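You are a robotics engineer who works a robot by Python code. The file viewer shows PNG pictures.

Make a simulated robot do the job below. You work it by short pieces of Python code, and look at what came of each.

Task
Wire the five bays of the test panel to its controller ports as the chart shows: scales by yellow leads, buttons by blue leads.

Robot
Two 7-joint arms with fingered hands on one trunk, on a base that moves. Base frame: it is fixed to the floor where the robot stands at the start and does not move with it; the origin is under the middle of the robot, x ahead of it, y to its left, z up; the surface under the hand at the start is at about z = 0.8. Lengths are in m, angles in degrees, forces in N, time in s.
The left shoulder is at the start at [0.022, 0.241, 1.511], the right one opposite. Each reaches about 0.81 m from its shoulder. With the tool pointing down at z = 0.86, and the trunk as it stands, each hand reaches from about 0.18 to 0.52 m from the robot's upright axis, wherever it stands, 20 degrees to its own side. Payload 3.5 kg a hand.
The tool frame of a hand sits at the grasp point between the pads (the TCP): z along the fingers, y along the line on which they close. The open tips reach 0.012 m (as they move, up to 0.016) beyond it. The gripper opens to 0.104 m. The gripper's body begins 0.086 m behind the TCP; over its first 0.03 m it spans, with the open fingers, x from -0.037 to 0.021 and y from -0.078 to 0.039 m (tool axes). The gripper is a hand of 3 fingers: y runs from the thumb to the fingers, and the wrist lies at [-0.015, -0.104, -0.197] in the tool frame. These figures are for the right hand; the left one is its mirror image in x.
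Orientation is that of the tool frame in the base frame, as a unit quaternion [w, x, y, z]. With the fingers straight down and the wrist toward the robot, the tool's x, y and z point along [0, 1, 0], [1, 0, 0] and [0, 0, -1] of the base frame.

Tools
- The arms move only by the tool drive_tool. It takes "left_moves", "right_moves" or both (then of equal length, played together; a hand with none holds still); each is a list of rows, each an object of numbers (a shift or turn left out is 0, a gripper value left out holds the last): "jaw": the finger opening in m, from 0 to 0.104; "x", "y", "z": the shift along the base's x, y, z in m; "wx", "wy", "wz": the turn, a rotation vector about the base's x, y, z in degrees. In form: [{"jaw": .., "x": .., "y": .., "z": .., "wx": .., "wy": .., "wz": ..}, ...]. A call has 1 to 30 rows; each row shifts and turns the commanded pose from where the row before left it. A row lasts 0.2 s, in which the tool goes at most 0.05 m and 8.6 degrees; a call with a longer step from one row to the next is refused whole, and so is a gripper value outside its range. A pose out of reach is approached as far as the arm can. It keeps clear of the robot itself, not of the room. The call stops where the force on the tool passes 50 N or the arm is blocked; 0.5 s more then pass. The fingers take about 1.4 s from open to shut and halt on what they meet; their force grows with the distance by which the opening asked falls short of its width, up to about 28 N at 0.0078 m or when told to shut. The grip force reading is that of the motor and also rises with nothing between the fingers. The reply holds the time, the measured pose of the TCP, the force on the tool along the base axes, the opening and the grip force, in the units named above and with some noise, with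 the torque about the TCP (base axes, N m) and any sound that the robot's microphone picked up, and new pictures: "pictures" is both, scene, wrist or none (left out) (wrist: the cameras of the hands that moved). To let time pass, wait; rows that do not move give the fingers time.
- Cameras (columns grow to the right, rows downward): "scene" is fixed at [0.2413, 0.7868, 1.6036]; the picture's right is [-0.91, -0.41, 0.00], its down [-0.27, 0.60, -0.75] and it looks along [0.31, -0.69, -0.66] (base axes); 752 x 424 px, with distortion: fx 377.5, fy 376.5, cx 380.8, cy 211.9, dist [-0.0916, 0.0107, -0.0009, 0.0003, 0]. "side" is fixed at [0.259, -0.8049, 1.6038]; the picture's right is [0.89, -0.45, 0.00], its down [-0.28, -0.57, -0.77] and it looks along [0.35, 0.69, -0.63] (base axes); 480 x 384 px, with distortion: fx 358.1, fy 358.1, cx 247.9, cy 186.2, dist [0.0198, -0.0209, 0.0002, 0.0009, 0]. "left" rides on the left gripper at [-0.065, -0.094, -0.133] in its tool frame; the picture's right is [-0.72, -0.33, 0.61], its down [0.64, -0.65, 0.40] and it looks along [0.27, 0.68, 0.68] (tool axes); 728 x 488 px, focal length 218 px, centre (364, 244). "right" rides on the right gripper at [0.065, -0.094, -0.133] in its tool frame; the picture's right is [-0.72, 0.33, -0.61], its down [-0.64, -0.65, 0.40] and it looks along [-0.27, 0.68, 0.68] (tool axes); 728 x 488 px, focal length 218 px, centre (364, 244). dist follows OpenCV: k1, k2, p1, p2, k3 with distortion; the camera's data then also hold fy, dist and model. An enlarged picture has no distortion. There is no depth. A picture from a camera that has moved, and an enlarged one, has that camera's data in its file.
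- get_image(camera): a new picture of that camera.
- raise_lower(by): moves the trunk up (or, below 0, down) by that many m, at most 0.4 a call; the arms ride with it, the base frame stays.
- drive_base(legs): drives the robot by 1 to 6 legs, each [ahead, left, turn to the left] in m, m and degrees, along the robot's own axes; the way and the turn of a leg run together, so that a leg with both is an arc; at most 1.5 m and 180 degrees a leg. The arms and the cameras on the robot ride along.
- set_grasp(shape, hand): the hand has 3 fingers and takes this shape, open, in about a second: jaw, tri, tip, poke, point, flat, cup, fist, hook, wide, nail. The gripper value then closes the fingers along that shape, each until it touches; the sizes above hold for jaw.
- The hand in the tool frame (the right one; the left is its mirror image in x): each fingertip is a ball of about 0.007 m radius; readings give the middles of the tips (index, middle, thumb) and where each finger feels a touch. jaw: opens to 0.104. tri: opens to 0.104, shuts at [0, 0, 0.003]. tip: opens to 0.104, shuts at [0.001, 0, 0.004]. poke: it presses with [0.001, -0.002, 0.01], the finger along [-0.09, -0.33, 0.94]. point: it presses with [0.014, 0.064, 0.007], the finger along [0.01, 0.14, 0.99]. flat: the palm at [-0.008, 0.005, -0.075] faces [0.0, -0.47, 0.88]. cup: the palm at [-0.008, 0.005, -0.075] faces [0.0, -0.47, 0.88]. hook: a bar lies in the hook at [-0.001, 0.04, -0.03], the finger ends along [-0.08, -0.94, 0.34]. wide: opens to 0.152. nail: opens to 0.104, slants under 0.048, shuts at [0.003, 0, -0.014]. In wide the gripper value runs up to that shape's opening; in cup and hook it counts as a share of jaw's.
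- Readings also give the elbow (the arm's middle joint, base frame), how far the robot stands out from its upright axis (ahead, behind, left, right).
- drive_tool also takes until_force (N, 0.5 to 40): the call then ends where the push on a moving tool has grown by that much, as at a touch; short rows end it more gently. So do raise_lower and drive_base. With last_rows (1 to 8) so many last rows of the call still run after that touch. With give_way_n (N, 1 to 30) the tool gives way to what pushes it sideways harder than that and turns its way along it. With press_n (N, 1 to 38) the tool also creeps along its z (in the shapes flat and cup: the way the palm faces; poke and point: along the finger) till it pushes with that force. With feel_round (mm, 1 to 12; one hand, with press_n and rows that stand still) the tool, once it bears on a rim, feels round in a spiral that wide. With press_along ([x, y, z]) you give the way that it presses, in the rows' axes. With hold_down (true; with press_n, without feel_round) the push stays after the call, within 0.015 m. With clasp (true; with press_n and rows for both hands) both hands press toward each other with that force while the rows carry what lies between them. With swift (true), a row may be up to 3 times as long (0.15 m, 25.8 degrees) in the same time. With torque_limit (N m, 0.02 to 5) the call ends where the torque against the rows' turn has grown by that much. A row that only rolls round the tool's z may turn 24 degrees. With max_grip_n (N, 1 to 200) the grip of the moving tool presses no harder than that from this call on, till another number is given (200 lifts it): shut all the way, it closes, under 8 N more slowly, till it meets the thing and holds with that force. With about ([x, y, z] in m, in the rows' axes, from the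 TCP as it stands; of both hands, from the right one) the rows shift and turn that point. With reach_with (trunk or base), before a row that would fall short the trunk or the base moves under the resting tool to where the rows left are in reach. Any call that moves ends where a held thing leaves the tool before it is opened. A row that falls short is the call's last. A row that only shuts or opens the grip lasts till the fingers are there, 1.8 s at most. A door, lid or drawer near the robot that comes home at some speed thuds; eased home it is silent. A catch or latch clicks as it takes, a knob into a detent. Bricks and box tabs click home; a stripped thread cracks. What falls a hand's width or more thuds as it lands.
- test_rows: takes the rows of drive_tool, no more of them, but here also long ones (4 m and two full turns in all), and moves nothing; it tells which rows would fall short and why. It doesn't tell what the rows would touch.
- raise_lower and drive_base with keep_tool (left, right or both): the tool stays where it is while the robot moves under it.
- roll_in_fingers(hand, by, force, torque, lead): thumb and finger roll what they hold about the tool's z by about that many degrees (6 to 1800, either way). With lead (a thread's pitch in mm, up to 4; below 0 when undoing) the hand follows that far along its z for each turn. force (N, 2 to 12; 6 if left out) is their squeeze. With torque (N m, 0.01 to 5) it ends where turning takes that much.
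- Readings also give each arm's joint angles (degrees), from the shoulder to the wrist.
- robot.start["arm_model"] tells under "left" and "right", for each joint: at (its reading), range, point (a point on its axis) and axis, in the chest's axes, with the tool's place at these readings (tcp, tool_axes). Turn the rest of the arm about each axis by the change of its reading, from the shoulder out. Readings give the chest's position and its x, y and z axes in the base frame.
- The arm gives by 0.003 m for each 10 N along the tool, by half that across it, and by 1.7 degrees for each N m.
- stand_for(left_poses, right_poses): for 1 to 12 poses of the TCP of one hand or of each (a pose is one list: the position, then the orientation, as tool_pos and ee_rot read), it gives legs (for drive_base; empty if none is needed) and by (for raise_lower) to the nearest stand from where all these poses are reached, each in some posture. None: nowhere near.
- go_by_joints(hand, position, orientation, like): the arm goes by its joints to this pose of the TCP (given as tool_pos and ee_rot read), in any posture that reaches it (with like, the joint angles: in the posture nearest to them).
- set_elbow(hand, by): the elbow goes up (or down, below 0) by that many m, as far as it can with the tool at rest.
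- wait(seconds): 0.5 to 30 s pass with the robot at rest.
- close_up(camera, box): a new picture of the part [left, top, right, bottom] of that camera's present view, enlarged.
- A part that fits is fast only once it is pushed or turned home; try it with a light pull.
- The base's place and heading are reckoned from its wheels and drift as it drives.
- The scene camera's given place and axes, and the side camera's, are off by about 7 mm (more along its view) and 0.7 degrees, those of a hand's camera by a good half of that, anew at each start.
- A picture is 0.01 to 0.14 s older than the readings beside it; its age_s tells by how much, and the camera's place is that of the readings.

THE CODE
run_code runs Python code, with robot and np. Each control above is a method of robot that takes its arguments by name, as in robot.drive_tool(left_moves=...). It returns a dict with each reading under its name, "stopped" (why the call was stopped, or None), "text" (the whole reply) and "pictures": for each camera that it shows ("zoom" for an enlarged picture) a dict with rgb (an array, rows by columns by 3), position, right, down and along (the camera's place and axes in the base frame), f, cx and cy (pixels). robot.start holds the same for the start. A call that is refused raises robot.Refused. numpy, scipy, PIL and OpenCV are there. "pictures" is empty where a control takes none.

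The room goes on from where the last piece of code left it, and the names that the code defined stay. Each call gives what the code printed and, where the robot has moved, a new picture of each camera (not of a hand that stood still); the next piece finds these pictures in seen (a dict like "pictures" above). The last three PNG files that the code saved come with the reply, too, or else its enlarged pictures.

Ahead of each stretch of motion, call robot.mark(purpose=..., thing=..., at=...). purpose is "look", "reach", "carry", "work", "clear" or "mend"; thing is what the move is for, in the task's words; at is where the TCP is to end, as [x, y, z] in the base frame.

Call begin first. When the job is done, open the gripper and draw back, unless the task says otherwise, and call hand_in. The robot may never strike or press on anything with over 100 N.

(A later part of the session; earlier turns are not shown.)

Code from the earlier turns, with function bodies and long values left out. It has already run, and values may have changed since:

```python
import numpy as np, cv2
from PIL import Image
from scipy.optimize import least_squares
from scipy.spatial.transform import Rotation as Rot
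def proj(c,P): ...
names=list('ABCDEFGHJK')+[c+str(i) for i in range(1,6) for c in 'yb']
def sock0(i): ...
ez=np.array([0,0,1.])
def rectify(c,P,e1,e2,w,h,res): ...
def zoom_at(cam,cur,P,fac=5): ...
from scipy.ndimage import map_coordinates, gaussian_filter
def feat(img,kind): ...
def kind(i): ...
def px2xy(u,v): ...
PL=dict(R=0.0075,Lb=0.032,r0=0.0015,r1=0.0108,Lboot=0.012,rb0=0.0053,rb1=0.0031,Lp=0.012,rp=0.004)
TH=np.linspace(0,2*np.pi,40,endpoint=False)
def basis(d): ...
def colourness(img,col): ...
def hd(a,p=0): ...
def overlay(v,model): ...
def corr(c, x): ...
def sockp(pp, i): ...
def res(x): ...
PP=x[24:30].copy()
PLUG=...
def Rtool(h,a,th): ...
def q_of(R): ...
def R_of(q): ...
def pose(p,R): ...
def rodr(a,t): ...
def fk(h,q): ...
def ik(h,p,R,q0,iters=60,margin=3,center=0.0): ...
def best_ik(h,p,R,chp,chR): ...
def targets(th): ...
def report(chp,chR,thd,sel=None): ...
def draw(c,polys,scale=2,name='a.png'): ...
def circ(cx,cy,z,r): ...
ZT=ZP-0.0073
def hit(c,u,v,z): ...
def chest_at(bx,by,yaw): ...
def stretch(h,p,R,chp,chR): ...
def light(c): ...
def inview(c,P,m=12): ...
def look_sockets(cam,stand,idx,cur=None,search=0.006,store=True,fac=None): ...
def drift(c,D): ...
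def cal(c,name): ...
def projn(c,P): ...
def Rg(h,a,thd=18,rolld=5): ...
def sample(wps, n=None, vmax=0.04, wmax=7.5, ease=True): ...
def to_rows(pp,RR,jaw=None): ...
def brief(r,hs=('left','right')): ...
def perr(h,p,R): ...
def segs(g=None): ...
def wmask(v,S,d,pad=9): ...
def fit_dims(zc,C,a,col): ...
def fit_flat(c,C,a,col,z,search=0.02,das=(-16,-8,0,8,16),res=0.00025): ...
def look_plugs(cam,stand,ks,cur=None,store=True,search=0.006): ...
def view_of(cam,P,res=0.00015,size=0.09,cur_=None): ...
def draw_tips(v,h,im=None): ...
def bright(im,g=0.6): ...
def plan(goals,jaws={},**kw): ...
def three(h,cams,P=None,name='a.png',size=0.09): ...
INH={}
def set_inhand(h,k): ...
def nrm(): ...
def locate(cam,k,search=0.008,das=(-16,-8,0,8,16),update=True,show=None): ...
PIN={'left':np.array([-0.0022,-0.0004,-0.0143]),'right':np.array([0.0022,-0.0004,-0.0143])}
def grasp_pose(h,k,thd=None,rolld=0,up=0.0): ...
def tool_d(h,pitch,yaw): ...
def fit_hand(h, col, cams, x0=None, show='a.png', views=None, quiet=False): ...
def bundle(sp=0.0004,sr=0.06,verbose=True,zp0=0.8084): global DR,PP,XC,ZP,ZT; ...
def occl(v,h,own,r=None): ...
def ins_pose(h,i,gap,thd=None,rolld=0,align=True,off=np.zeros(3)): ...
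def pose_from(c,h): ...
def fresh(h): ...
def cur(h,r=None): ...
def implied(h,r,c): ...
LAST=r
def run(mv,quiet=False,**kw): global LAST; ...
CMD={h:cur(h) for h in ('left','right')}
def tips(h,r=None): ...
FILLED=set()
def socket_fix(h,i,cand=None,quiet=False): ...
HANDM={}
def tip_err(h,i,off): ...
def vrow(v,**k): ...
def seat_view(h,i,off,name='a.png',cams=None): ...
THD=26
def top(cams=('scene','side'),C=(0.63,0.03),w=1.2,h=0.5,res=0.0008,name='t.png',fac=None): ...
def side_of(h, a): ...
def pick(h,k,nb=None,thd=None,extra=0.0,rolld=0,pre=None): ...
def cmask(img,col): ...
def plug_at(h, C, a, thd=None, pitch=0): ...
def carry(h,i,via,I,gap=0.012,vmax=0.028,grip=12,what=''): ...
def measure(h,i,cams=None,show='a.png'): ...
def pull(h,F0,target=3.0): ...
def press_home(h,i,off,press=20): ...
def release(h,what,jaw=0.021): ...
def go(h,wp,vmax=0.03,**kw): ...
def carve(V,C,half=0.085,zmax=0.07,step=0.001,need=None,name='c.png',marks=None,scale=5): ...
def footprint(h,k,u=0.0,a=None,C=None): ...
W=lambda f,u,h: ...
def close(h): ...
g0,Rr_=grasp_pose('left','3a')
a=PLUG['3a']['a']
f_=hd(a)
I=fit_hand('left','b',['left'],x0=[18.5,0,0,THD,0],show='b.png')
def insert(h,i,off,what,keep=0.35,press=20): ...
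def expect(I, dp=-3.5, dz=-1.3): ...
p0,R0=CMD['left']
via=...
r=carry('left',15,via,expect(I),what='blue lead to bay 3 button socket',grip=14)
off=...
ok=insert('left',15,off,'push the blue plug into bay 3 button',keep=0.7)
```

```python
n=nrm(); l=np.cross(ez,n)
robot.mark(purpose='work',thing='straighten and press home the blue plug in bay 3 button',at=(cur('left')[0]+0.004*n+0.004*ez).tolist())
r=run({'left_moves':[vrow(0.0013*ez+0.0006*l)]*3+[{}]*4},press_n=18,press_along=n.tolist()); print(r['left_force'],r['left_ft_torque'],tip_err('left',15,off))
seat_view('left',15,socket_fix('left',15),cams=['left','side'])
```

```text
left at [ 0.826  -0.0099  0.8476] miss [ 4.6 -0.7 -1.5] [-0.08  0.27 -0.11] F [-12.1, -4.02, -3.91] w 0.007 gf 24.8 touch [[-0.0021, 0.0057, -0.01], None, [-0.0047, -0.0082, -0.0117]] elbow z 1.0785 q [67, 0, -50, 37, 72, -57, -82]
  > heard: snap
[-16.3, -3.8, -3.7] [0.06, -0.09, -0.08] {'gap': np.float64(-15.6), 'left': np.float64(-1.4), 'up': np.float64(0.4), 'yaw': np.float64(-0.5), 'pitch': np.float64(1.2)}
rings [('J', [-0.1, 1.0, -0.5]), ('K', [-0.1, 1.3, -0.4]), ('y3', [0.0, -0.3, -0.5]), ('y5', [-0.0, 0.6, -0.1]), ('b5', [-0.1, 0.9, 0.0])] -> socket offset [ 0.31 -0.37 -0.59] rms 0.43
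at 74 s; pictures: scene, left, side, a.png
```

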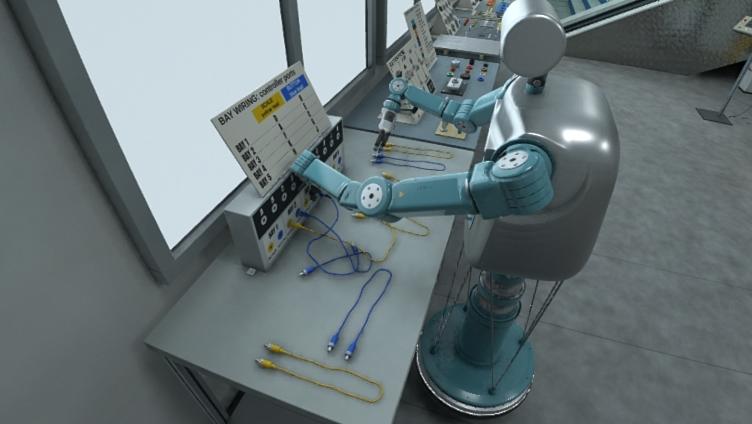

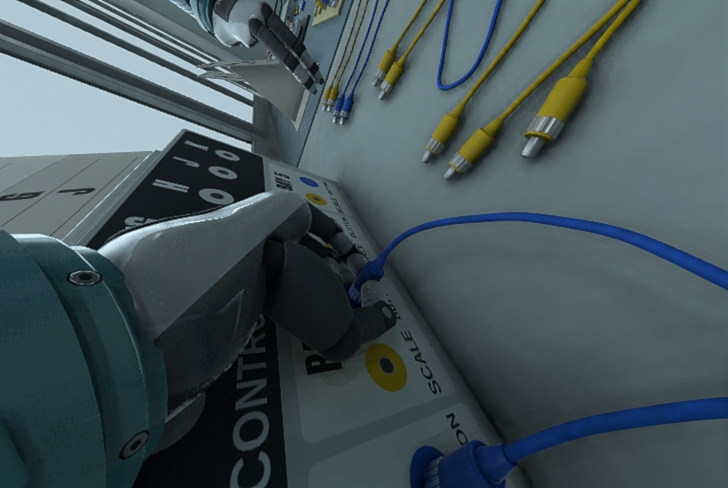

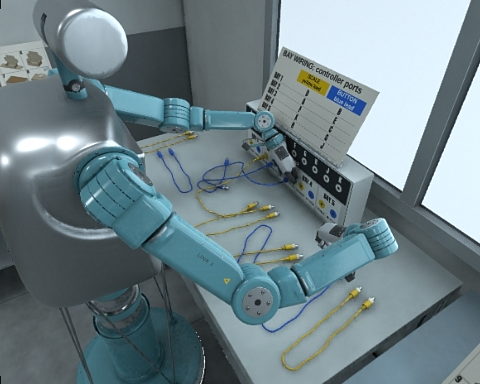

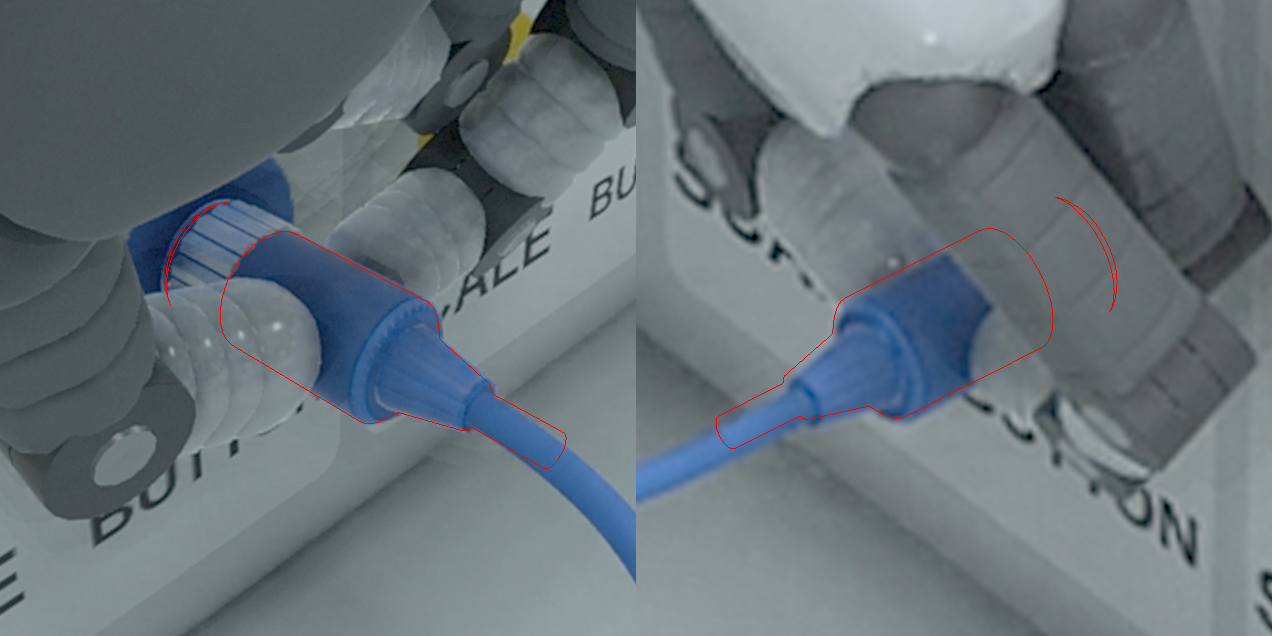

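```python
def press_home(h,i,off,press=19,dz=0.0025,dt=0.001):
    n=nrm(); t=side_of(h,PP[3])
    r=run({h+'_moves':[vrow((dz*ez+dt*t)/3)]*3+[{}]*4},press_n=press,press_along=n.tolist(),max_grip_n=24); print(r[h+'_force'],r[h+'_ft_torque'],tip_err(h,i,off))
    if 'snap' not in r['text']: print('NO SNAP'); return False
    F=pull(h,np.array(r[h+'_force'])@n)
    if F>1.2: FILLED.add(i)
    return F>1.2
def pull(h,F0,target=3.5):
    n=nrm(); dist=(target-F0)/2100; m=max(2,int(np.ceil(dist/0.003)))
    Fz=np.array(LAST[h+'_force']); lat=Fz-(Fz@n)*n; lat=np.clip(lat/4000,-0.001,0.001)
    r=run({h+'_moves':[vrow(-dist/m*n+lat/m)]*m+[{}]*2}); F=np.array(r[h+'_mean force'])@n; print('pull',round(F,1)); return F
robot.mark(purpose='work',thing='light pull on the blue plug in bay 3 button',at=(cur('left')[0]-0.003*n).tolist())
F=pull('left',np.array(LAST['left_force'])@n)
assert F>1.2; FILLED.add(15)
wp=release('left','blue plug in bay 3 button')
f,im=locate('side','2b',search=0.012)
robot.mark(purpose='reach',thing='yellow lead for bay 3 scale',at=grasp_pose('right','6b')[0].tolist())
r=robot.set_grasp(shape='nail',hand='right'); LAST=r; fresh('right'); CMD['right']=cur('right')
gl=grasp_pose('left','2b',up=0.10); gr=grasp_pose('right','6b',up=0.04)
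p0,R0=CMD['right']
mv=plan({'left':wp+[plug_at('left',[0.72,0.12,0.93],np.radians(25)),gl],'right':[(p0+np.array([-0.02,0.02,0.0]),R0),plug_at('right',[0.70,-0.2,0.885],np.radians(5)),gr]},jaws={'right':0.022},vmax=0.035)
t=robot.test_rows(**mv)['text']; print(t)
if 'every row is in reach' in t:
    r=run(mv)
    f,im1=locate('right','6b'); f,im2=locate('right','6a'); Image.fromarray(np.hstack([im,im1,im2])).save('b.png')
    print(r['right_fingertips'])
    v=view_of('right',cur('right')[0]+cur('right')[1]@PIN['right'])[0]; Image.fromarray(draw_tips(v,'right',bright(v['rgb']))).save('a.png')
```

```text
left at [ 0.8232 -0.0086  0.8485] miss [6.6 2.7 1.8] [ 0.08 -0.42  0.36] F [3.32, -2.53, -3.88] w 0.0063 gf 25.2 touch [[-0.0016, 0.0057, -0.0102], None, [-0.0031, -0.008, -0.011]] elbow z 1.0697 q [65, 1, -50, 42, 71, -57, -78]
pull 3.1
2b side C [0.7014 0.2459 0.8084] moved [3.7 0.9] a 59.9 err 0.22
every row is in reach
left fingertips at the last pose, as now bent (base frame): [[0.717, 0.234, 0.909], [0.695, 0.241, 0.946], [0.684, 0.253, 0.912]]
right fingertips at the last pose, as now bent (base frame): [[0.718, -0.034, 0.837], [0.707, -0.097, 0.885], [0.719, -0.152, 0.837]]
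left at [0.7039 0.2518 0.8993] miss [0.  2.4 2.8] [ 0.02 -0.19  0.15] F [-0.9, -0.8, 1.2] w 0.0221 gf 0.0 touch None elbow z 1.0237 q [36, 44, -36, 113, 26, -70, 1]
right at [ 0.7187 -0.0921  0.8365] miss [ 0.2  0.5 -0. ] [-0.22 -0.06  0.06] F [0.2, -1.2, -0.3] w 0.022 gf 0.1 touch None elbow z 0.9431 q [28, 12, -24, 98, 40, -72, -65]
6b right C [ 0.7155 -0.0908  0.8084] moved [1.2 2.2] a 0.4 err 0.07
6a right C [ 0.7145 -0.0522  0.8084] moved [2.4 4.5] a -8.0 err 0.05
[[0.0016, 0.0178, -0.0132], [-0.0093, -0.0035, -0.0472], [0.0015, -0.0188, -0.0156]]
at 81 s; pictures: scene, right, left, side, b.png, a.png
```

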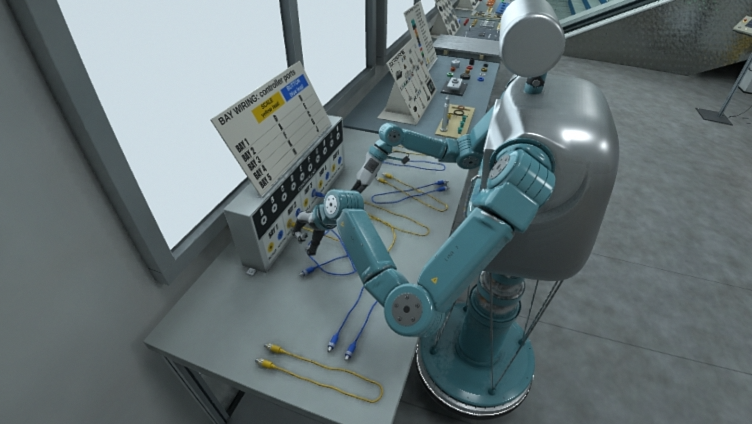

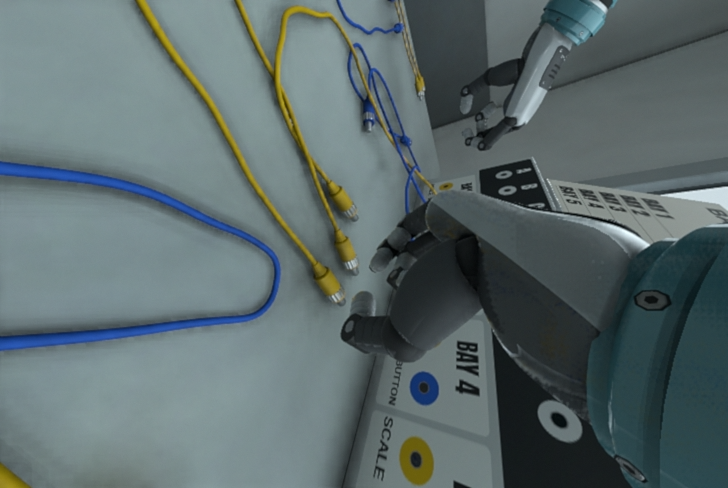

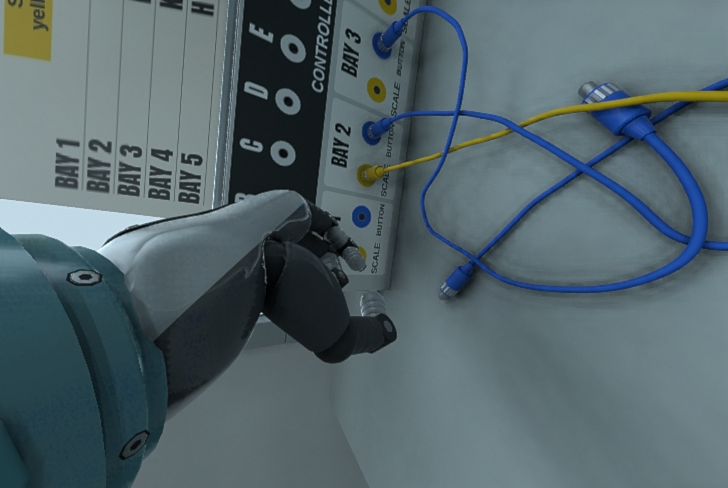

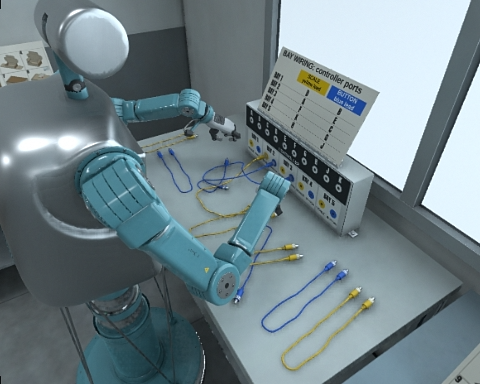

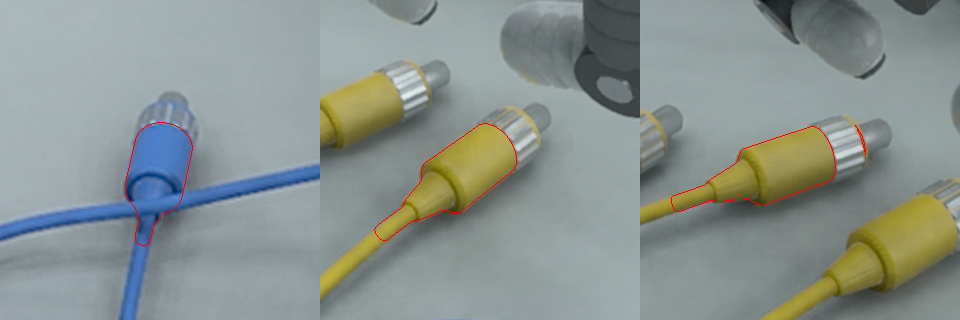

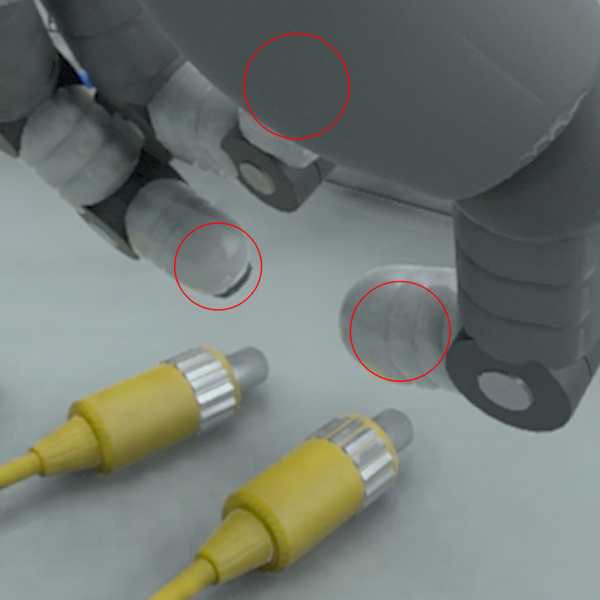

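```python
def toolview(h,res=0.00012,size=0.08):
    p,R=cur(h); P=p+R@PIN[h]; v,zc=view_of(h,P,res,size); al=P-zc['position']; dist=np.linalg.norm(al); al/=dist
    up=R@np.array([0,0,-1.]); r_=np.cross(al,up); r_/=np.linalg.norm(r_); dn=np.cross(al,r_)
    return rectify(zc,P,r_,dn,size,size,res)
fresh('left');fresh('right')
a_=toolview('left')[:,::-1]; b_=toolview('right')
ga=cv2.equalizeHist(cv2.cvtColor(np.ascontiguousarray(a_),cv2.COLOR_RGB2GRAY)); gb=cv2.equalizeHist(cv2.cvtColor(b_,cv2.COLOR_RGB2GRAY))
Image.fromarray(np.hstack([bright(a_),bright(b_),np.dstack([ga,gb,gb])])).save('a.png')
vs=[view_of(c,cur('right')[0]+cur('right')[1]@PIN['right'],res=0.00016,size=0.1)[0] for c in ('scene',)]+[view_of(c,cur('left')[0]+cur('left')[1]@PIN['left'],res=0.00016,size=0.1)[0] for c in ('side','right')]
Image.fromarray(np.hstack([draw_tips(v,h,bright(v['rgb'])) for v,h in zip(vs,['right','left','left'])])).save('b.png')
```

```text
at 81 s; pictures: a.png, b.png
```

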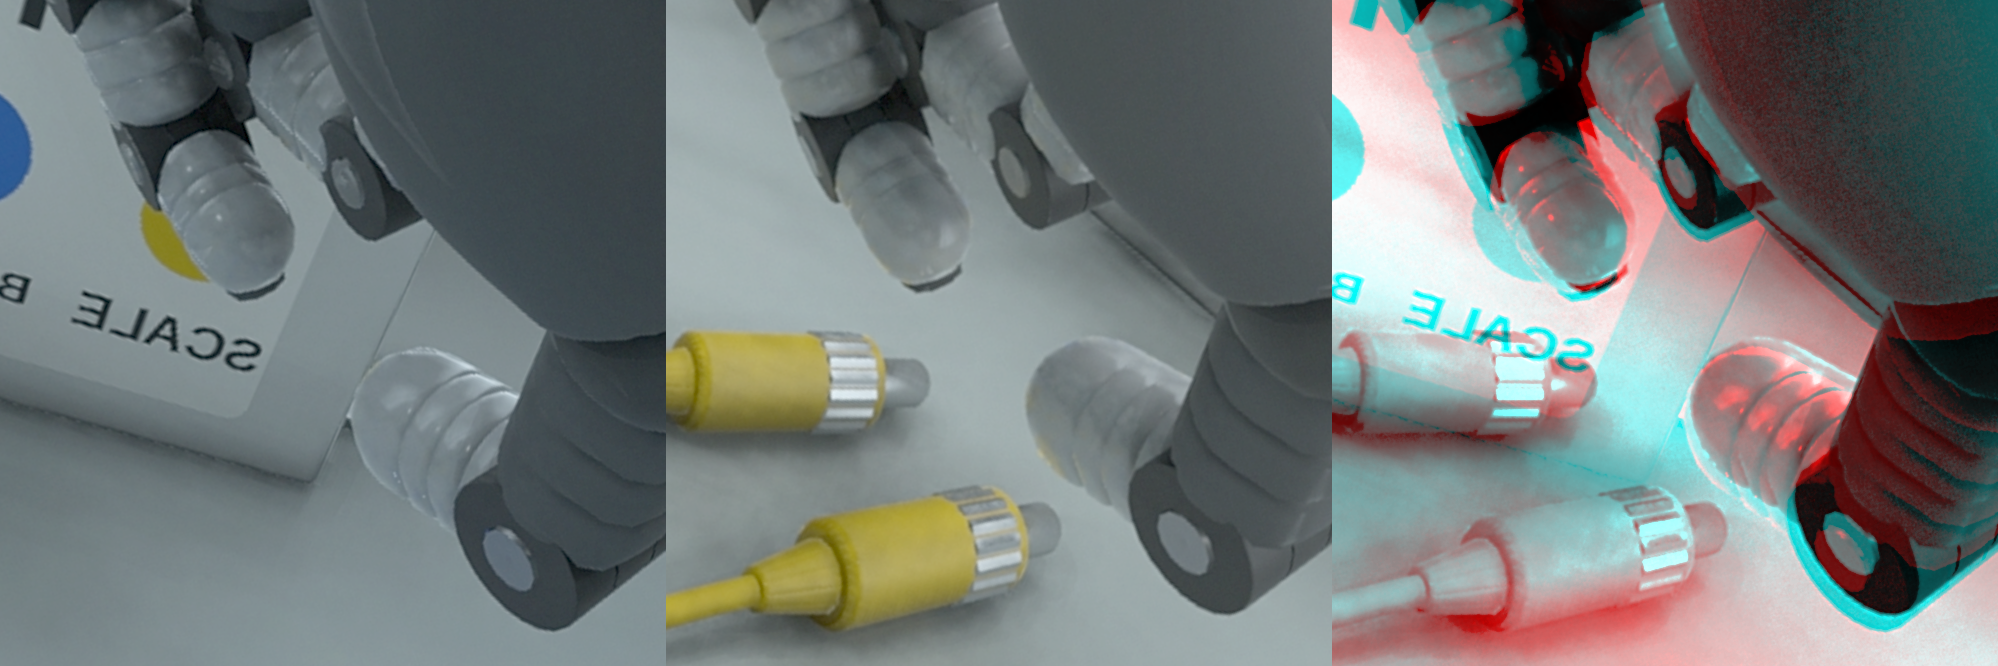

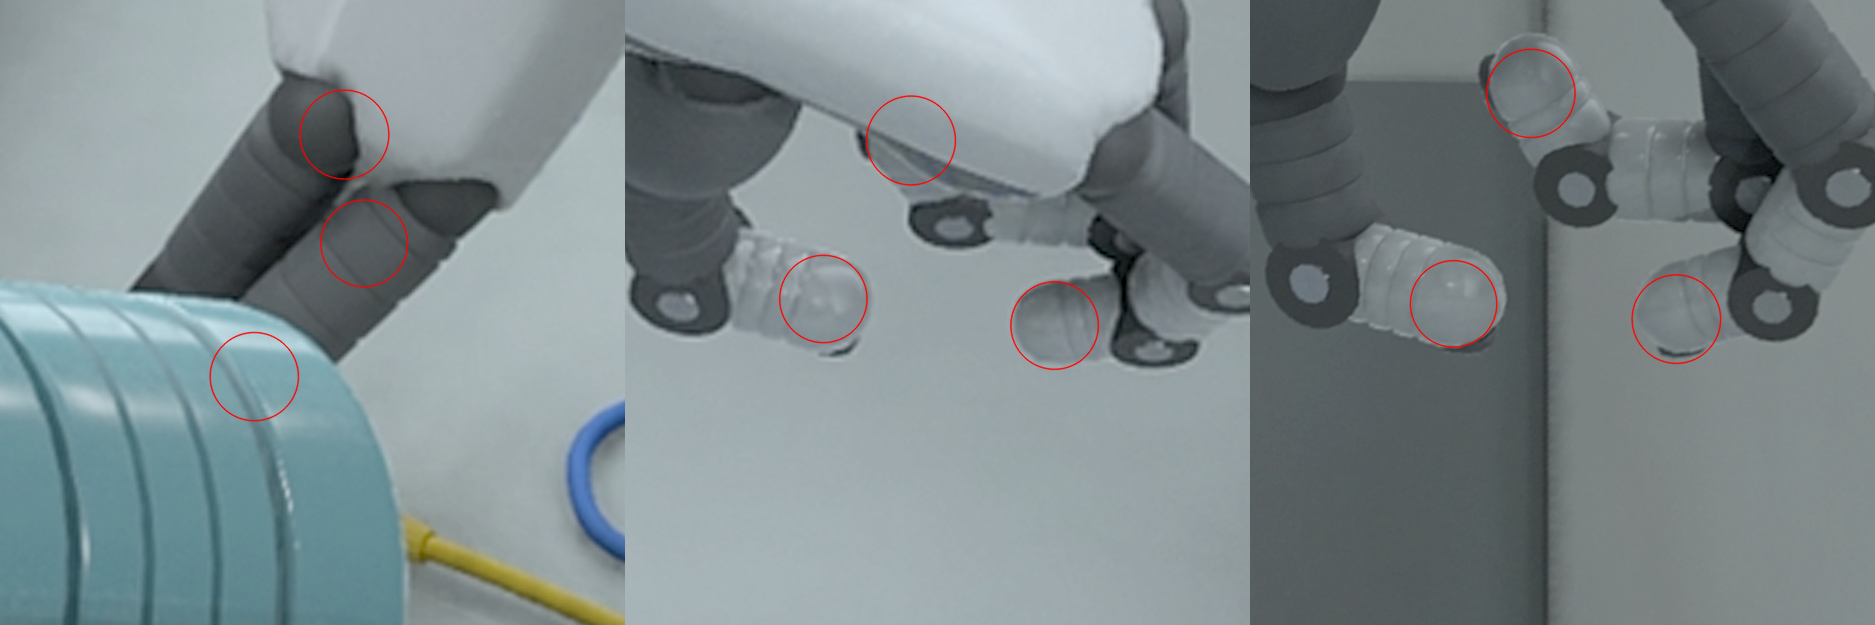

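```python
PIN['right']=np.array([0.0012,-0.0004,-0.0149])
robot.mark(purpose='reach',thing='yellow lead for bay 3 scale',at=grasp_pose('right','6b')[0].tolist())
ok=pick('right','6b','6a'); print(ok)
I=fit_hand('right','y',['right'],x0=[18.5,0,0,THD,0],show='b.png'); I['h']='right'
if ok:
    p0,R0=CMD['right']
    via=[(p0+np.array([0.004,0,0.03]),R0),plug_at('right',[0.74,-0.06,0.885],np.radians(8)),plug_at('right',[0.755,0.025,0.895],np.radians(6))]
    r=carry('right',14,via,expect(I,dp=-4.5),what='yellow lead to bay 3 scale socket',grip=14)
    if r:
        I1=fit_hand('right','y',['right'],x0=INH['right']['x'],show=None)
        off=measure('right',14,['right','left'])
```

```text
twin at 38.6 shift 9.4
right at [ 0.7187 -0.1014  0.7993] miss [-0.5 -1.6  1.8] [ 0.3   0.11 -0.08] F [-0.5, 0.1, -0.7] w 0.022 gf 0.1 touch [[0.0038, 0.0134, -0.0106], None, None] elbow z 0.942 q [26, 13, -26, 93, 42, -65, -69]
right at [ 0.7181 -0.1009  0.7951] miss [-0.6  0.4 -4.2] [-0.03  0.08  0.08] F [0.09, -0.11, 0.98] w 0.0129 gf 5.9 touch [[0.0024, 0.0086, -0.0121], None, [0.0009, -0.0056, -0.0119]] elbow z 0.94 q [26, 13, -26, 92, 42, -64, -69]
tips over table [5.1 7.6]
True
in hand right ['right'] [ 1.750e+01  1.000e-02  1.700e-01  2.361e+01 -4.990e+00] sd [0.28 0.27 0.2  0.54 0.63] err [0.139] tip [-24.9  -0.7  -3.7]
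right at [0.7959 0.0421 0.8466] miss [ 2.1  1.7 -1.5] [ 0.13 -0.19  0.26] F [-0.8, 0.5, 0.3] w 0.011 gf 13.8 touch [[0.0019, 0.009, -0.011], None, [0.0017, -0.0052, -0.0111]] elbow z 1.0619 q [62, -4, -44, 43, 62, -59, -76]
in hand right ['right'] [17.01 -0.14 -1.06 22.27 -1.93] sd [0.25 0.25 0.22 0.61 0.73] err [0.211] tip [-24.3   0.4  -3.3]
in hand right ['right', 'left'] [ 1.681e+01 -2.300e-01 -1.020e+00  2.349e+01 -6.200e-01  8.100e-01
 -2.000e-02] sd [0.21 0.22 0.16 0.28 0.37] err [0.21, 0.222] tip [-23.9   0.9  -2.9]
rings [('A', [0.1, -1.6, 0.5])] -> socket offset [ 0.45 -0.16  0.48] rms 0.35
{'gap': np.float64(11.5), 'left': np.float64(3.3), 'up': np.float64(-4.0), 'yaw': np.float64(4.6), 'pitch': np.float64(-4.1)}
at 89 s; pictures: scene, right, side, b.png, a.png
```

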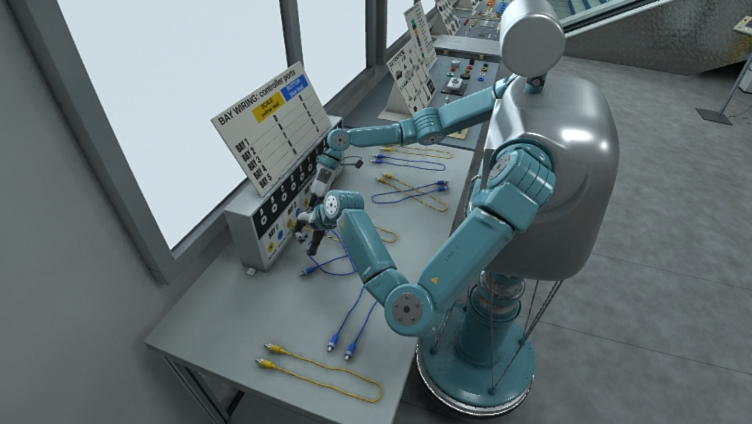

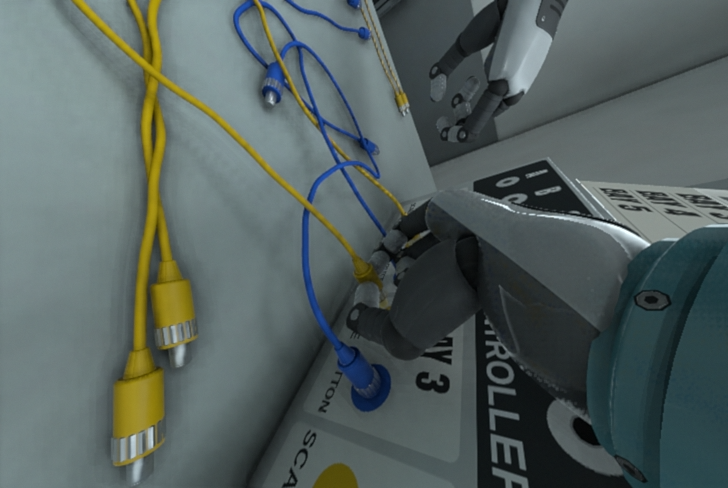

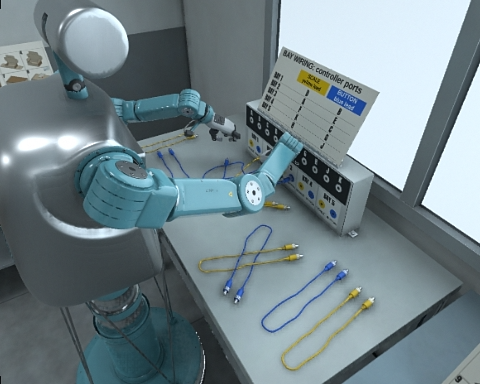

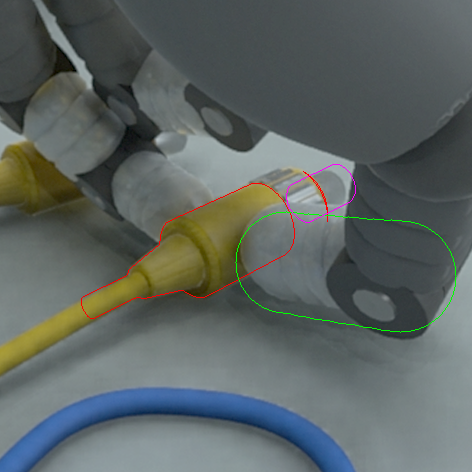

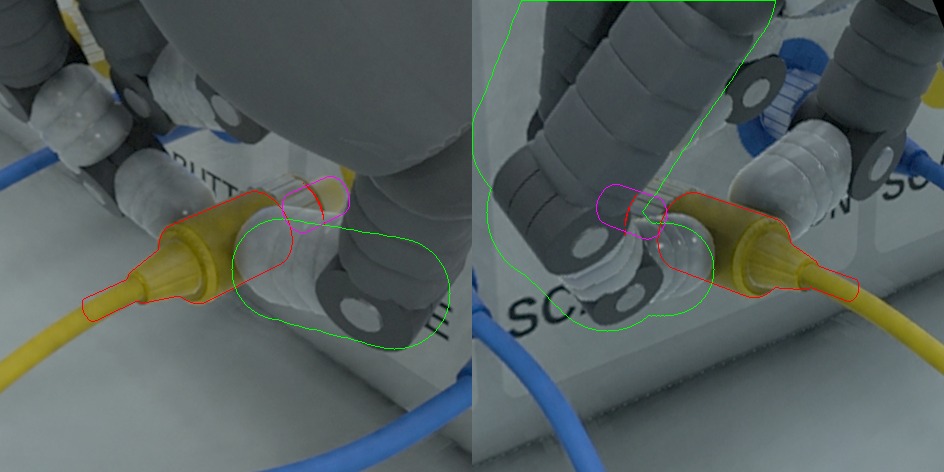

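```python
def socket_fix(h,i,quiet=False,maxd=0.33):
    c=robot.get_image(camera=h)['pictures'][h]; cc=cal(c,h); e=np.array([np.sin(PP[3]),-np.cos(PP[3]),0]); Zs=[]
    ang=np.linspace(0,2*np.pi,48,endpoint=False); U=np.outer(np.cos(ang),e)+np.outer(np.sin(ang),ez)
    for k in range(20):
        P=sockp(PP,k); dist=np.linalg.norm(P-cc['position'])
        if k==i or dist>maxd or (P-cc['position'])@cc['along']<0.04: continue
        R_=0.0125 if k<10 else 0.0140; uv=proj(cc,P+R_*U); ok=(uv[:,0]>3)&(uv[:,0]<725)&(uv[:,1]>3)&(uv[:,1]<485)
        ok[ok]&=~HANDM[h][uv[ok,1].astype(int),uv[ok,0].astype(int)]
        if ok.sum()<14: continue
        zc=cal(zoom_at(h,cc,(P+R_*U[ok].mean(0)),float(np.clip(dist*16,2,6))),h)
        Zs.append((k,R_,ok,zc,gaussian_filter(feat(zc['rgb'],kind(k)),1.0)))
    sc_=np.array([1e-3]*3+[np.pi/180]*3); x=np.zeros(6); B=lambda c:np.stack([c['right'],c['down'],c['along']],1)
    def move(P,x):
        c2=corr(cc,x*sc_); return cc['position']+(P-c2['position'])@B(c2)@B(cc).T
    for rng in (0.0035,0.002,0.001):
        obs=[]; rs=np.arange(-rng,rng+1e-9,0.00005)
        for k,R_,ok,zc,F in Zs:
            P=sockp(PP,k); pts=[]
            for j in np.where(ok)[0]:
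                line=move(P+np.outer(R_+rs,U[j]),x); uv=proj(zc,line)-0.5
                if uv.min()<1 or uv[:,0].max()>726 or uv[:,1].max()>486: continue
                pr=map_coordinates(F,[uv[:,1],uv[:,0]],order=1); g=np.maximum(-np.gradient(pr),0); m=g.argmax()
                if m<3 or m>len(rs)-4: continue
                g3=np.where(abs(np.arange(len(rs))-m)<14,g**3,0); t=(g3*np.arange(len(rs))).sum()/g3.sum()
                pts.append((j,line[0]+(line[-1]-line[0])*t/(len(rs)-1),pr[max(0,m-16)]-pr[min(len(rs)-1,m+16)]))
            if len(pts)<10: continue
            thr=max(12,0.55*np.percentile([p[2] for p in pts],80)); pts=[p for p in pts if p[2]>thr]
            if len(pts)>=10: obs.append((k,R_,np.array([p[0] for p in pts]),np.array([p[1] for p in pts])))
        def res(x):
            r=[]
            for k,R_,js,Q in obs:
                P=sockp(PP,k); A=move(P+R_*U[js],x); A2=move(P+R_*(U[js]*np.cos(0.05)+np.cross(nrm(),U[js])*np.sin(0.05)),x)
                a,b,q=proj(cc,A),proj(cc,A2),proj(cc,Q); t=b-a; t/=np.linalg.norm(t,axis=1)[:,None]
                r.append(((q-a)[:,0]*t[:,1]-(q-a)[:,1]*t[:,0])/cc['f']*((P-cc['position'])@cc['along'])/0.0003)
            return np.concatenate(r+[x[:3]/0.7,x[3:]/0.08])
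        s=least_squares(res,x,loss='soft_l1',f_scale=1.0); x=s.x
    P=sockp(PP,i); off=move(P[None],x)[0]-P
    if not quiet: print('rings',[(names[o[0]],len(o[2])) for o in obs],'-> socket offset',np.round(off*1000,2),'median',round(float(np.median(abs(s.fun)))*0.3,2))
    return off
off=socket_fix('right',14)
def wmask(v,S,d,pad=9):
    n=v['rgb'].shape[0]; a,b=basis(d); circ_=np.outer(np.cos(TH),a)+np.outer(np.sin(TH),b); m=np.zeros((n,n),np.uint8)
    pts=np.vstack([proj(v,S-FRONT*d+(PL['R']+0.0015)*circ_),proj(v,S-(PL['Lb']+0.002)*d+(PL['R']+0.002)*circ_),proj(v,S-(PL['Lb']+PL['Lboot']+0.001)*d+0.0045*circ_)])
    cv2.fillConvexPoly(m,cv2.convexHull(np.round(pts).astype(np.int32)),1); return m>0
for FRONT in (-0.001,0.0065):
    I1=fit_hand('right','y',['right'],x0=INH['right']['x'],show=None,views=INH['right']['V'][:1]); I2=fit_hand('right','y',['right','left'],x0=INH['right']['x'],views=INH['right']['V'])
Image.fromarray(np.hstack([(np.clip(colourness(v['rgb'],'y'),0,1)*255).astype(np.uint8) for v in I2['V']]+[(cmask(v['rgb'],'y')*255).astype(np.uint8) for v in I2['V']])).save('b.png')
```

```text
rings [('B', 30), ('b3', 38), ('y4', 17)] -> socket offset [ 0.78 -0.13  0.45] median 0.09
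in hand right ['right'] [ 1.718e+01 -2.000e-02 -1.210e+00  2.182e+01 -2.590e+00] sd [0.25 0.24 0.21 0.66 0.82] err [0.209] tip [-24.5   0.2  -3.3]
in hand right ['right', 'left'] [16.9  -0.16 -1.07 23.38 -0.75  0.95 -0.09] sd [0.21 0.2  0.16 0.28 0.36] err [0.208, 0.223] tip [-24.    0.9  -2.8]
in hand right ['right'] [17.19  0.14 -1.33 22.54 -1.72] sd [0.25 0.25 0.19 0.79 1.06] err [0.197] tip [-24.3   0.7  -2.9]
in hand right ['right', 'left'] [16.9  -0.03 -1.14 23.59 -0.34  0.94 -0.13] sd [0.22 0.22 0.18 0.28 0.37] err [0.197, 0.225] tip [-23.9   1.2  -2.7]
at 89 s; pictures: a.png, b.png
```

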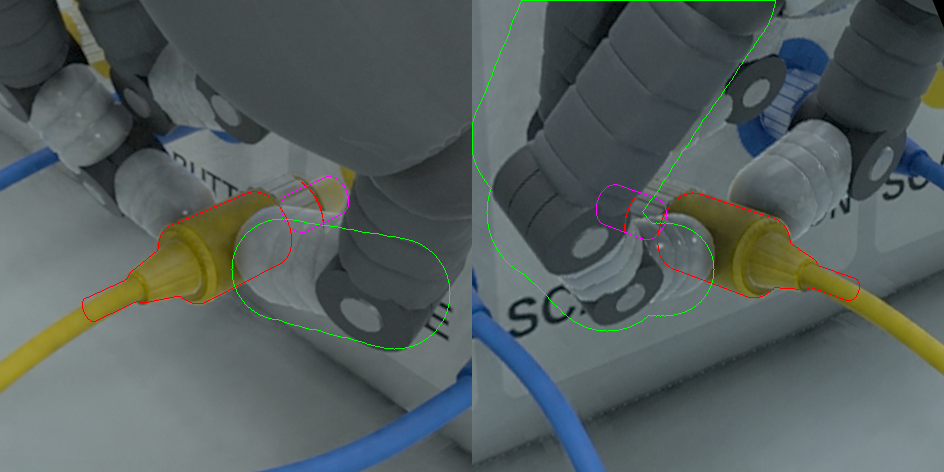

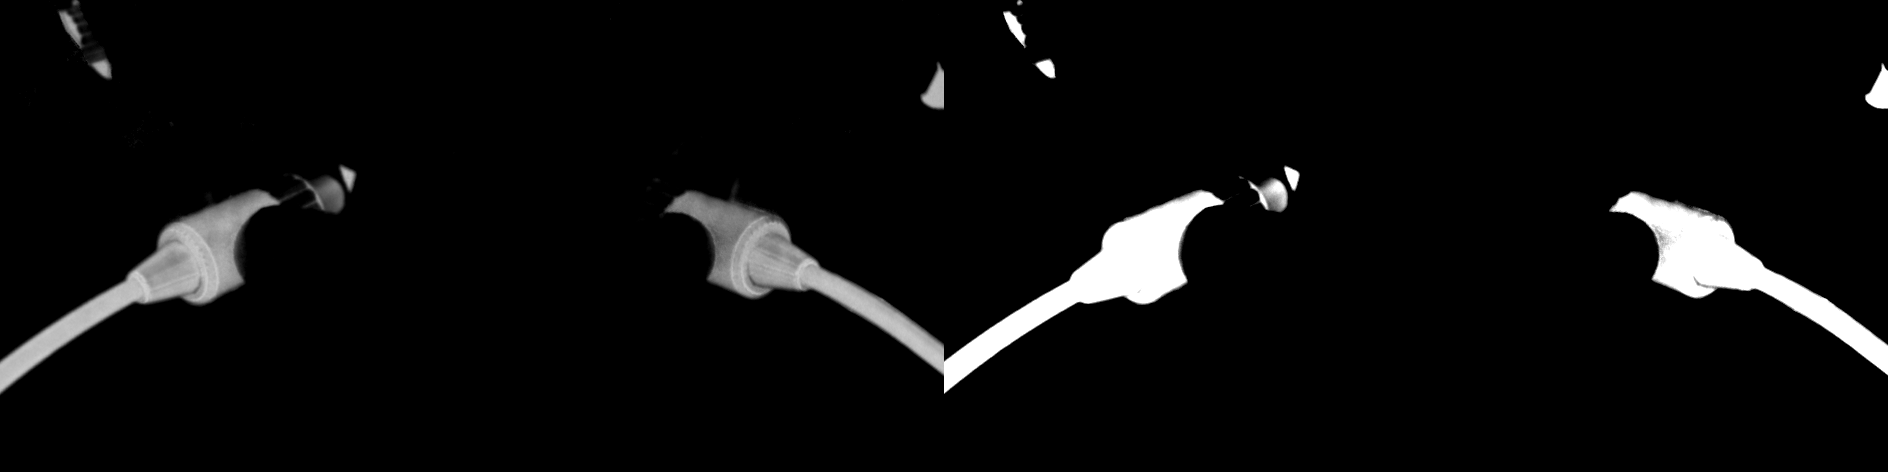

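```python
COLH={}
def occl(v,h,own,r=None):
    p,R=cur(h,r); m=np.zeros(v['rgb'].shape[:2],np.uint8); sx=-1 if h=='left' else 1; t=np.array((r or LAST)[h+'_fingertips']); ti,tt=t[0].copy(),t[2].copy()
    def L(x,y,z): return np.array([sx*x,y,z])
    kn=tt+L(-0.002,-0.022,-0.005); dip=ti+L(0,0.016,-0.007); pip=ti+L(0,0.031,-0.025)
    caps=[(tt+L(0.0003,0.0003,0.0005),kn,0.0105)] if own else [(ti,dip,0.0095),(dip,pip,0.0115),(pip,L(0.004,0.025,-0.075),0.012),(L(-0.011,0.036,-0.040),L(-0.016,0.022,-0.075),0.0125)]
    for a,b,rad in caps:
        for s in np.linspace(0,1,15):
            P=p+R@(a+(b-a)*s); u=proj(v,P)[0]; cv2.circle(m,(int(u[0]),int(u[1])),int(rad*v['f']/np.linalg.norm(P-v['position'])),1,-1)
    return m>0
FRONT=0.003
I1=fit_hand('right','y',['right'],x0=INH['right']['x'],show=None,views=INH['right']['V'][:1]); I2=fit_hand('right','y',['right','left'],x0=INH['right']['x'],views=INH['right']['V'],show='b.png')
INH['right']=I2; print(tip_err('right',14,off))
ok=insert('right',14,off,'push the yellow plug into bay 3 scale'); print(ok)
seat_view('right',14,socket_fix('right',14),cams=['right','left'])
```

```text
in hand right ['right'] [17.08 -0.06 -1.15 22.65 -1.58] sd [0.25 0.25 0.19 0.71 0.9 ] err [0.065] tip [-24.3   0.6  -3. ]
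in hand right ['right', 'left'] [16.7  -0.35 -0.91 23.58 -0.55  0.59  0.1 ] sd [0.22 0.22 0.18 0.28 0.36] err [0.066, 0.127] tip [-23.8   0.8  -3. ]
{'gap': np.float64(12.0), 'left': np.float64(3.2), 'up': np.float64(-3.9), 'yaw': np.float64(4.7), 'pitch': np.float64(-4.2)}
right at [0.8084 0.0423 0.8502] miss [-12.2  -0.4   1.3] [-0.03 -0.02 -0.23] F [-2.6, 0.8, 0.0] w 0.0105 gf 16.2 touch [[0.0015, 0.0077, -0.0108], None, [0.0021, -0.0061, -0.0096]] elbow z 1.0594 q [63, 0, -54, 48, 63, -51, -67]
  > stopped in row 10 (right hand): the force on the tool changed by as much as was asked; the commanded pose now lies on the row's line, as far along as the tool got
{'gap': np.float64(0.2), 'left': np.float64(0.6), 'up': np.float64(1.3), 'yaw': np.float64(-0.2), 'pitch': np.float64(0.0)}
NOT IN THE HOLE
False
rings [('B', 48), ('F', 14), ('b1', 15), ('b3', 38), ('y4', 23)] -> socket offset [-1.05  0.76  1.3 ] median 0.11
at 91 s; pictures: scene, right, side, b.png, a.png
```

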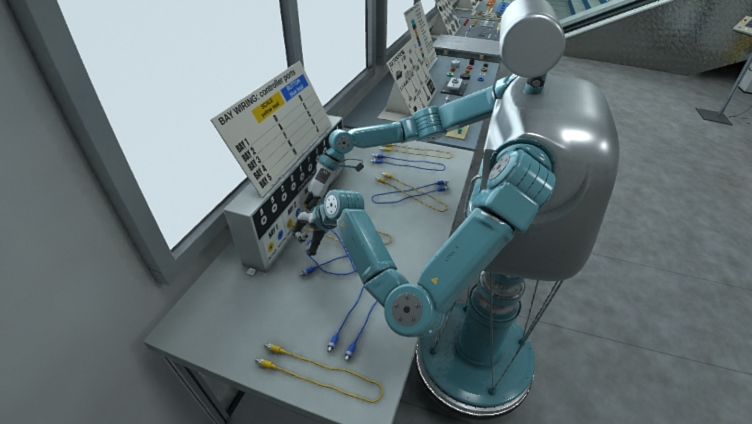

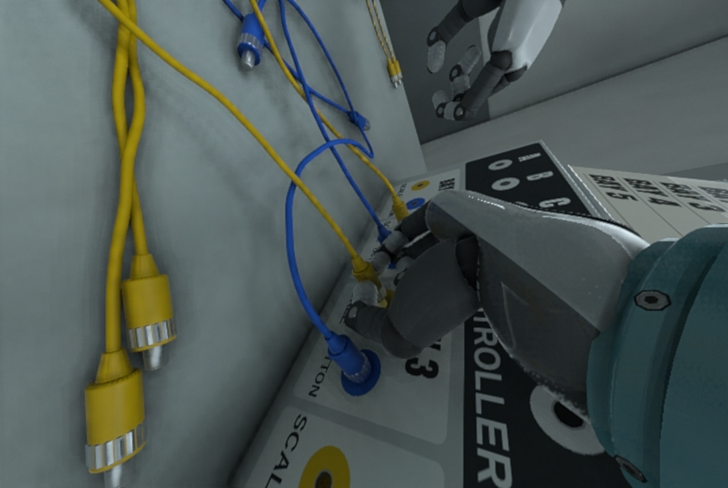

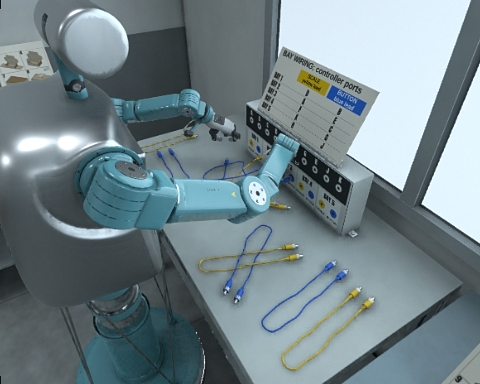

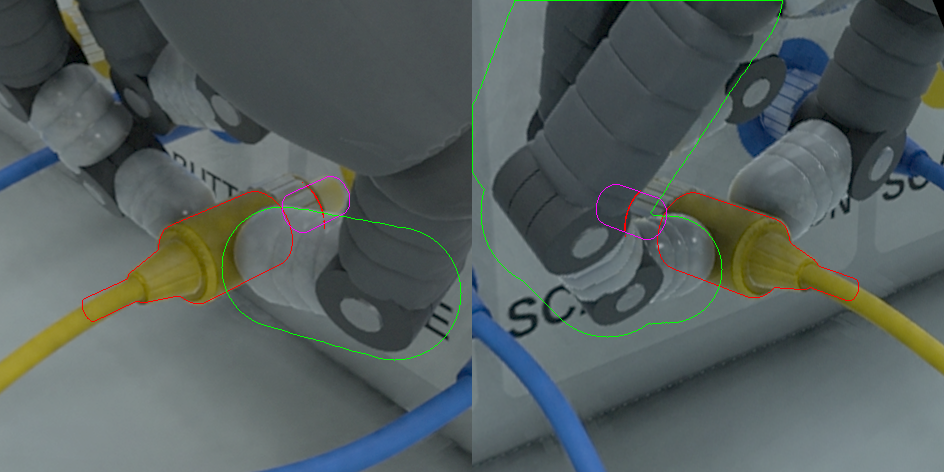

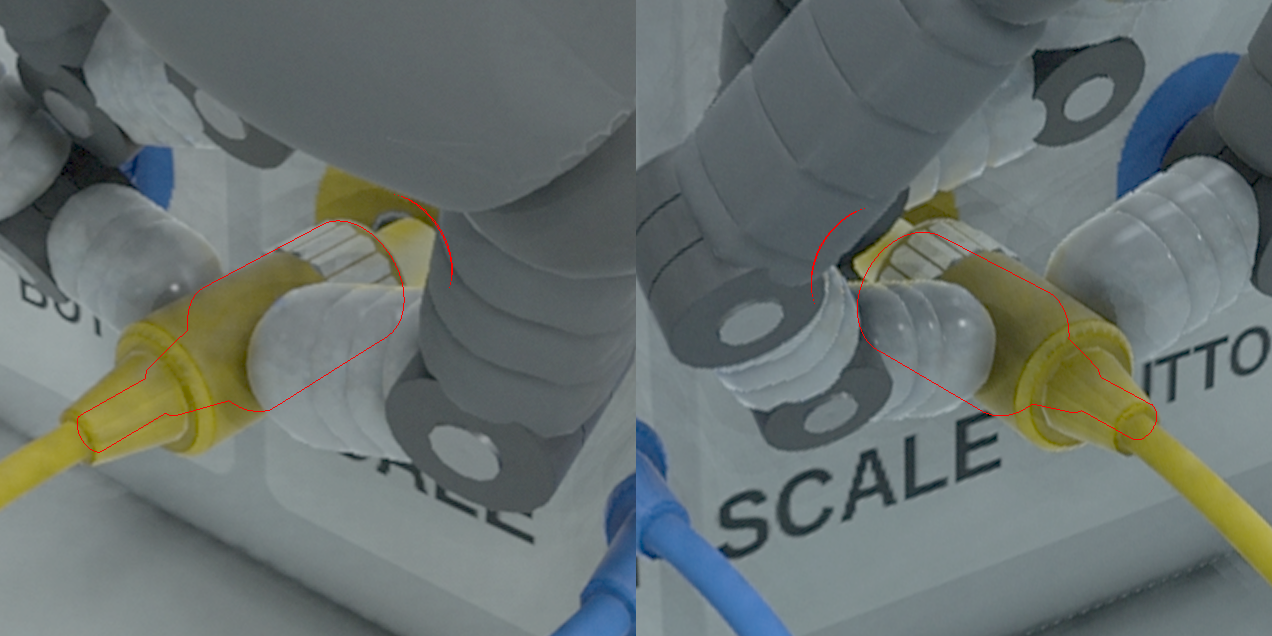

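```python
def pin_view(h,i,off,cams,name='a.png'):
    ims=[]; n=nrm(); l=np.cross(ez,n); ci=np.outer(np.cos(TH),l)+np.outer(np.sin(TH),ez); p,R=cur(h); I=INH[h]
    for cam in cams:
        o=off if cam==h else socket_fix(cam,-1,quiet=True,maxd=0.4)*0
        v,_=view_of(cam,sockp(PP,i)-0.004*n,res=0.00006,size=0.04); im=bright(v['rgb'],0.5).copy()
        for rad in (0.0045,0.0141 if i>=10 else 0.0125): cv2.polylines(im,[np.round(proj(v,sockp(PP,i)+o+rad*ci)).astype(np.int32)],True,(0,255,0),1)
        for s_,rad in ((0,0.0065),(0.0095,0.004),(0.011,0.0028)): cv2.polylines(im,[np.round(proj(v,p+R@(I['S']+s_*I['d'])+rad*ci)).astype(np.int32)],True,(255,0,255),1)
        ims.append(np.vstack([im,bright(v['rgb'],0.5)]))
    Image.fromarray(np.hstack(ims)).save(name)
FRONT=0.0065
off=measure('right',14,['right','left'],show='b.png'); print(LAST['right_force'],LAST['right_ft_torque'])
pin_view('right',14,off,['right','left'])
```

```text
in hand right ['right', 'left'] [ 1.590e+01 -2.700e-01 -1.700e+00  2.237e+01 -4.260e+00  3.500e-01
 -2.000e-02] sd [0.19 0.23 0.16 0.29 0.38] err [0.061, 0.124] tip [-23.   -0.8  -3.1]
rings [('B', 48), ('F', 14), ('b1', 15), ('b3', 38), ('y4', 23)] -> socket offset [-1.05  0.76  1.3 ] median 0.11
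{'gap': np.float64(-0.7), 'left': np.float64(-2.1), 'up': np.float64(0.2), 'yaw': np.float64(-3.9), 'pitch': np.float64(1.2)}
[-2.6, 0.8, 0.0] [0.0, -0.06, 0.03]
at 91 s; pictures: b.png, a.png
```

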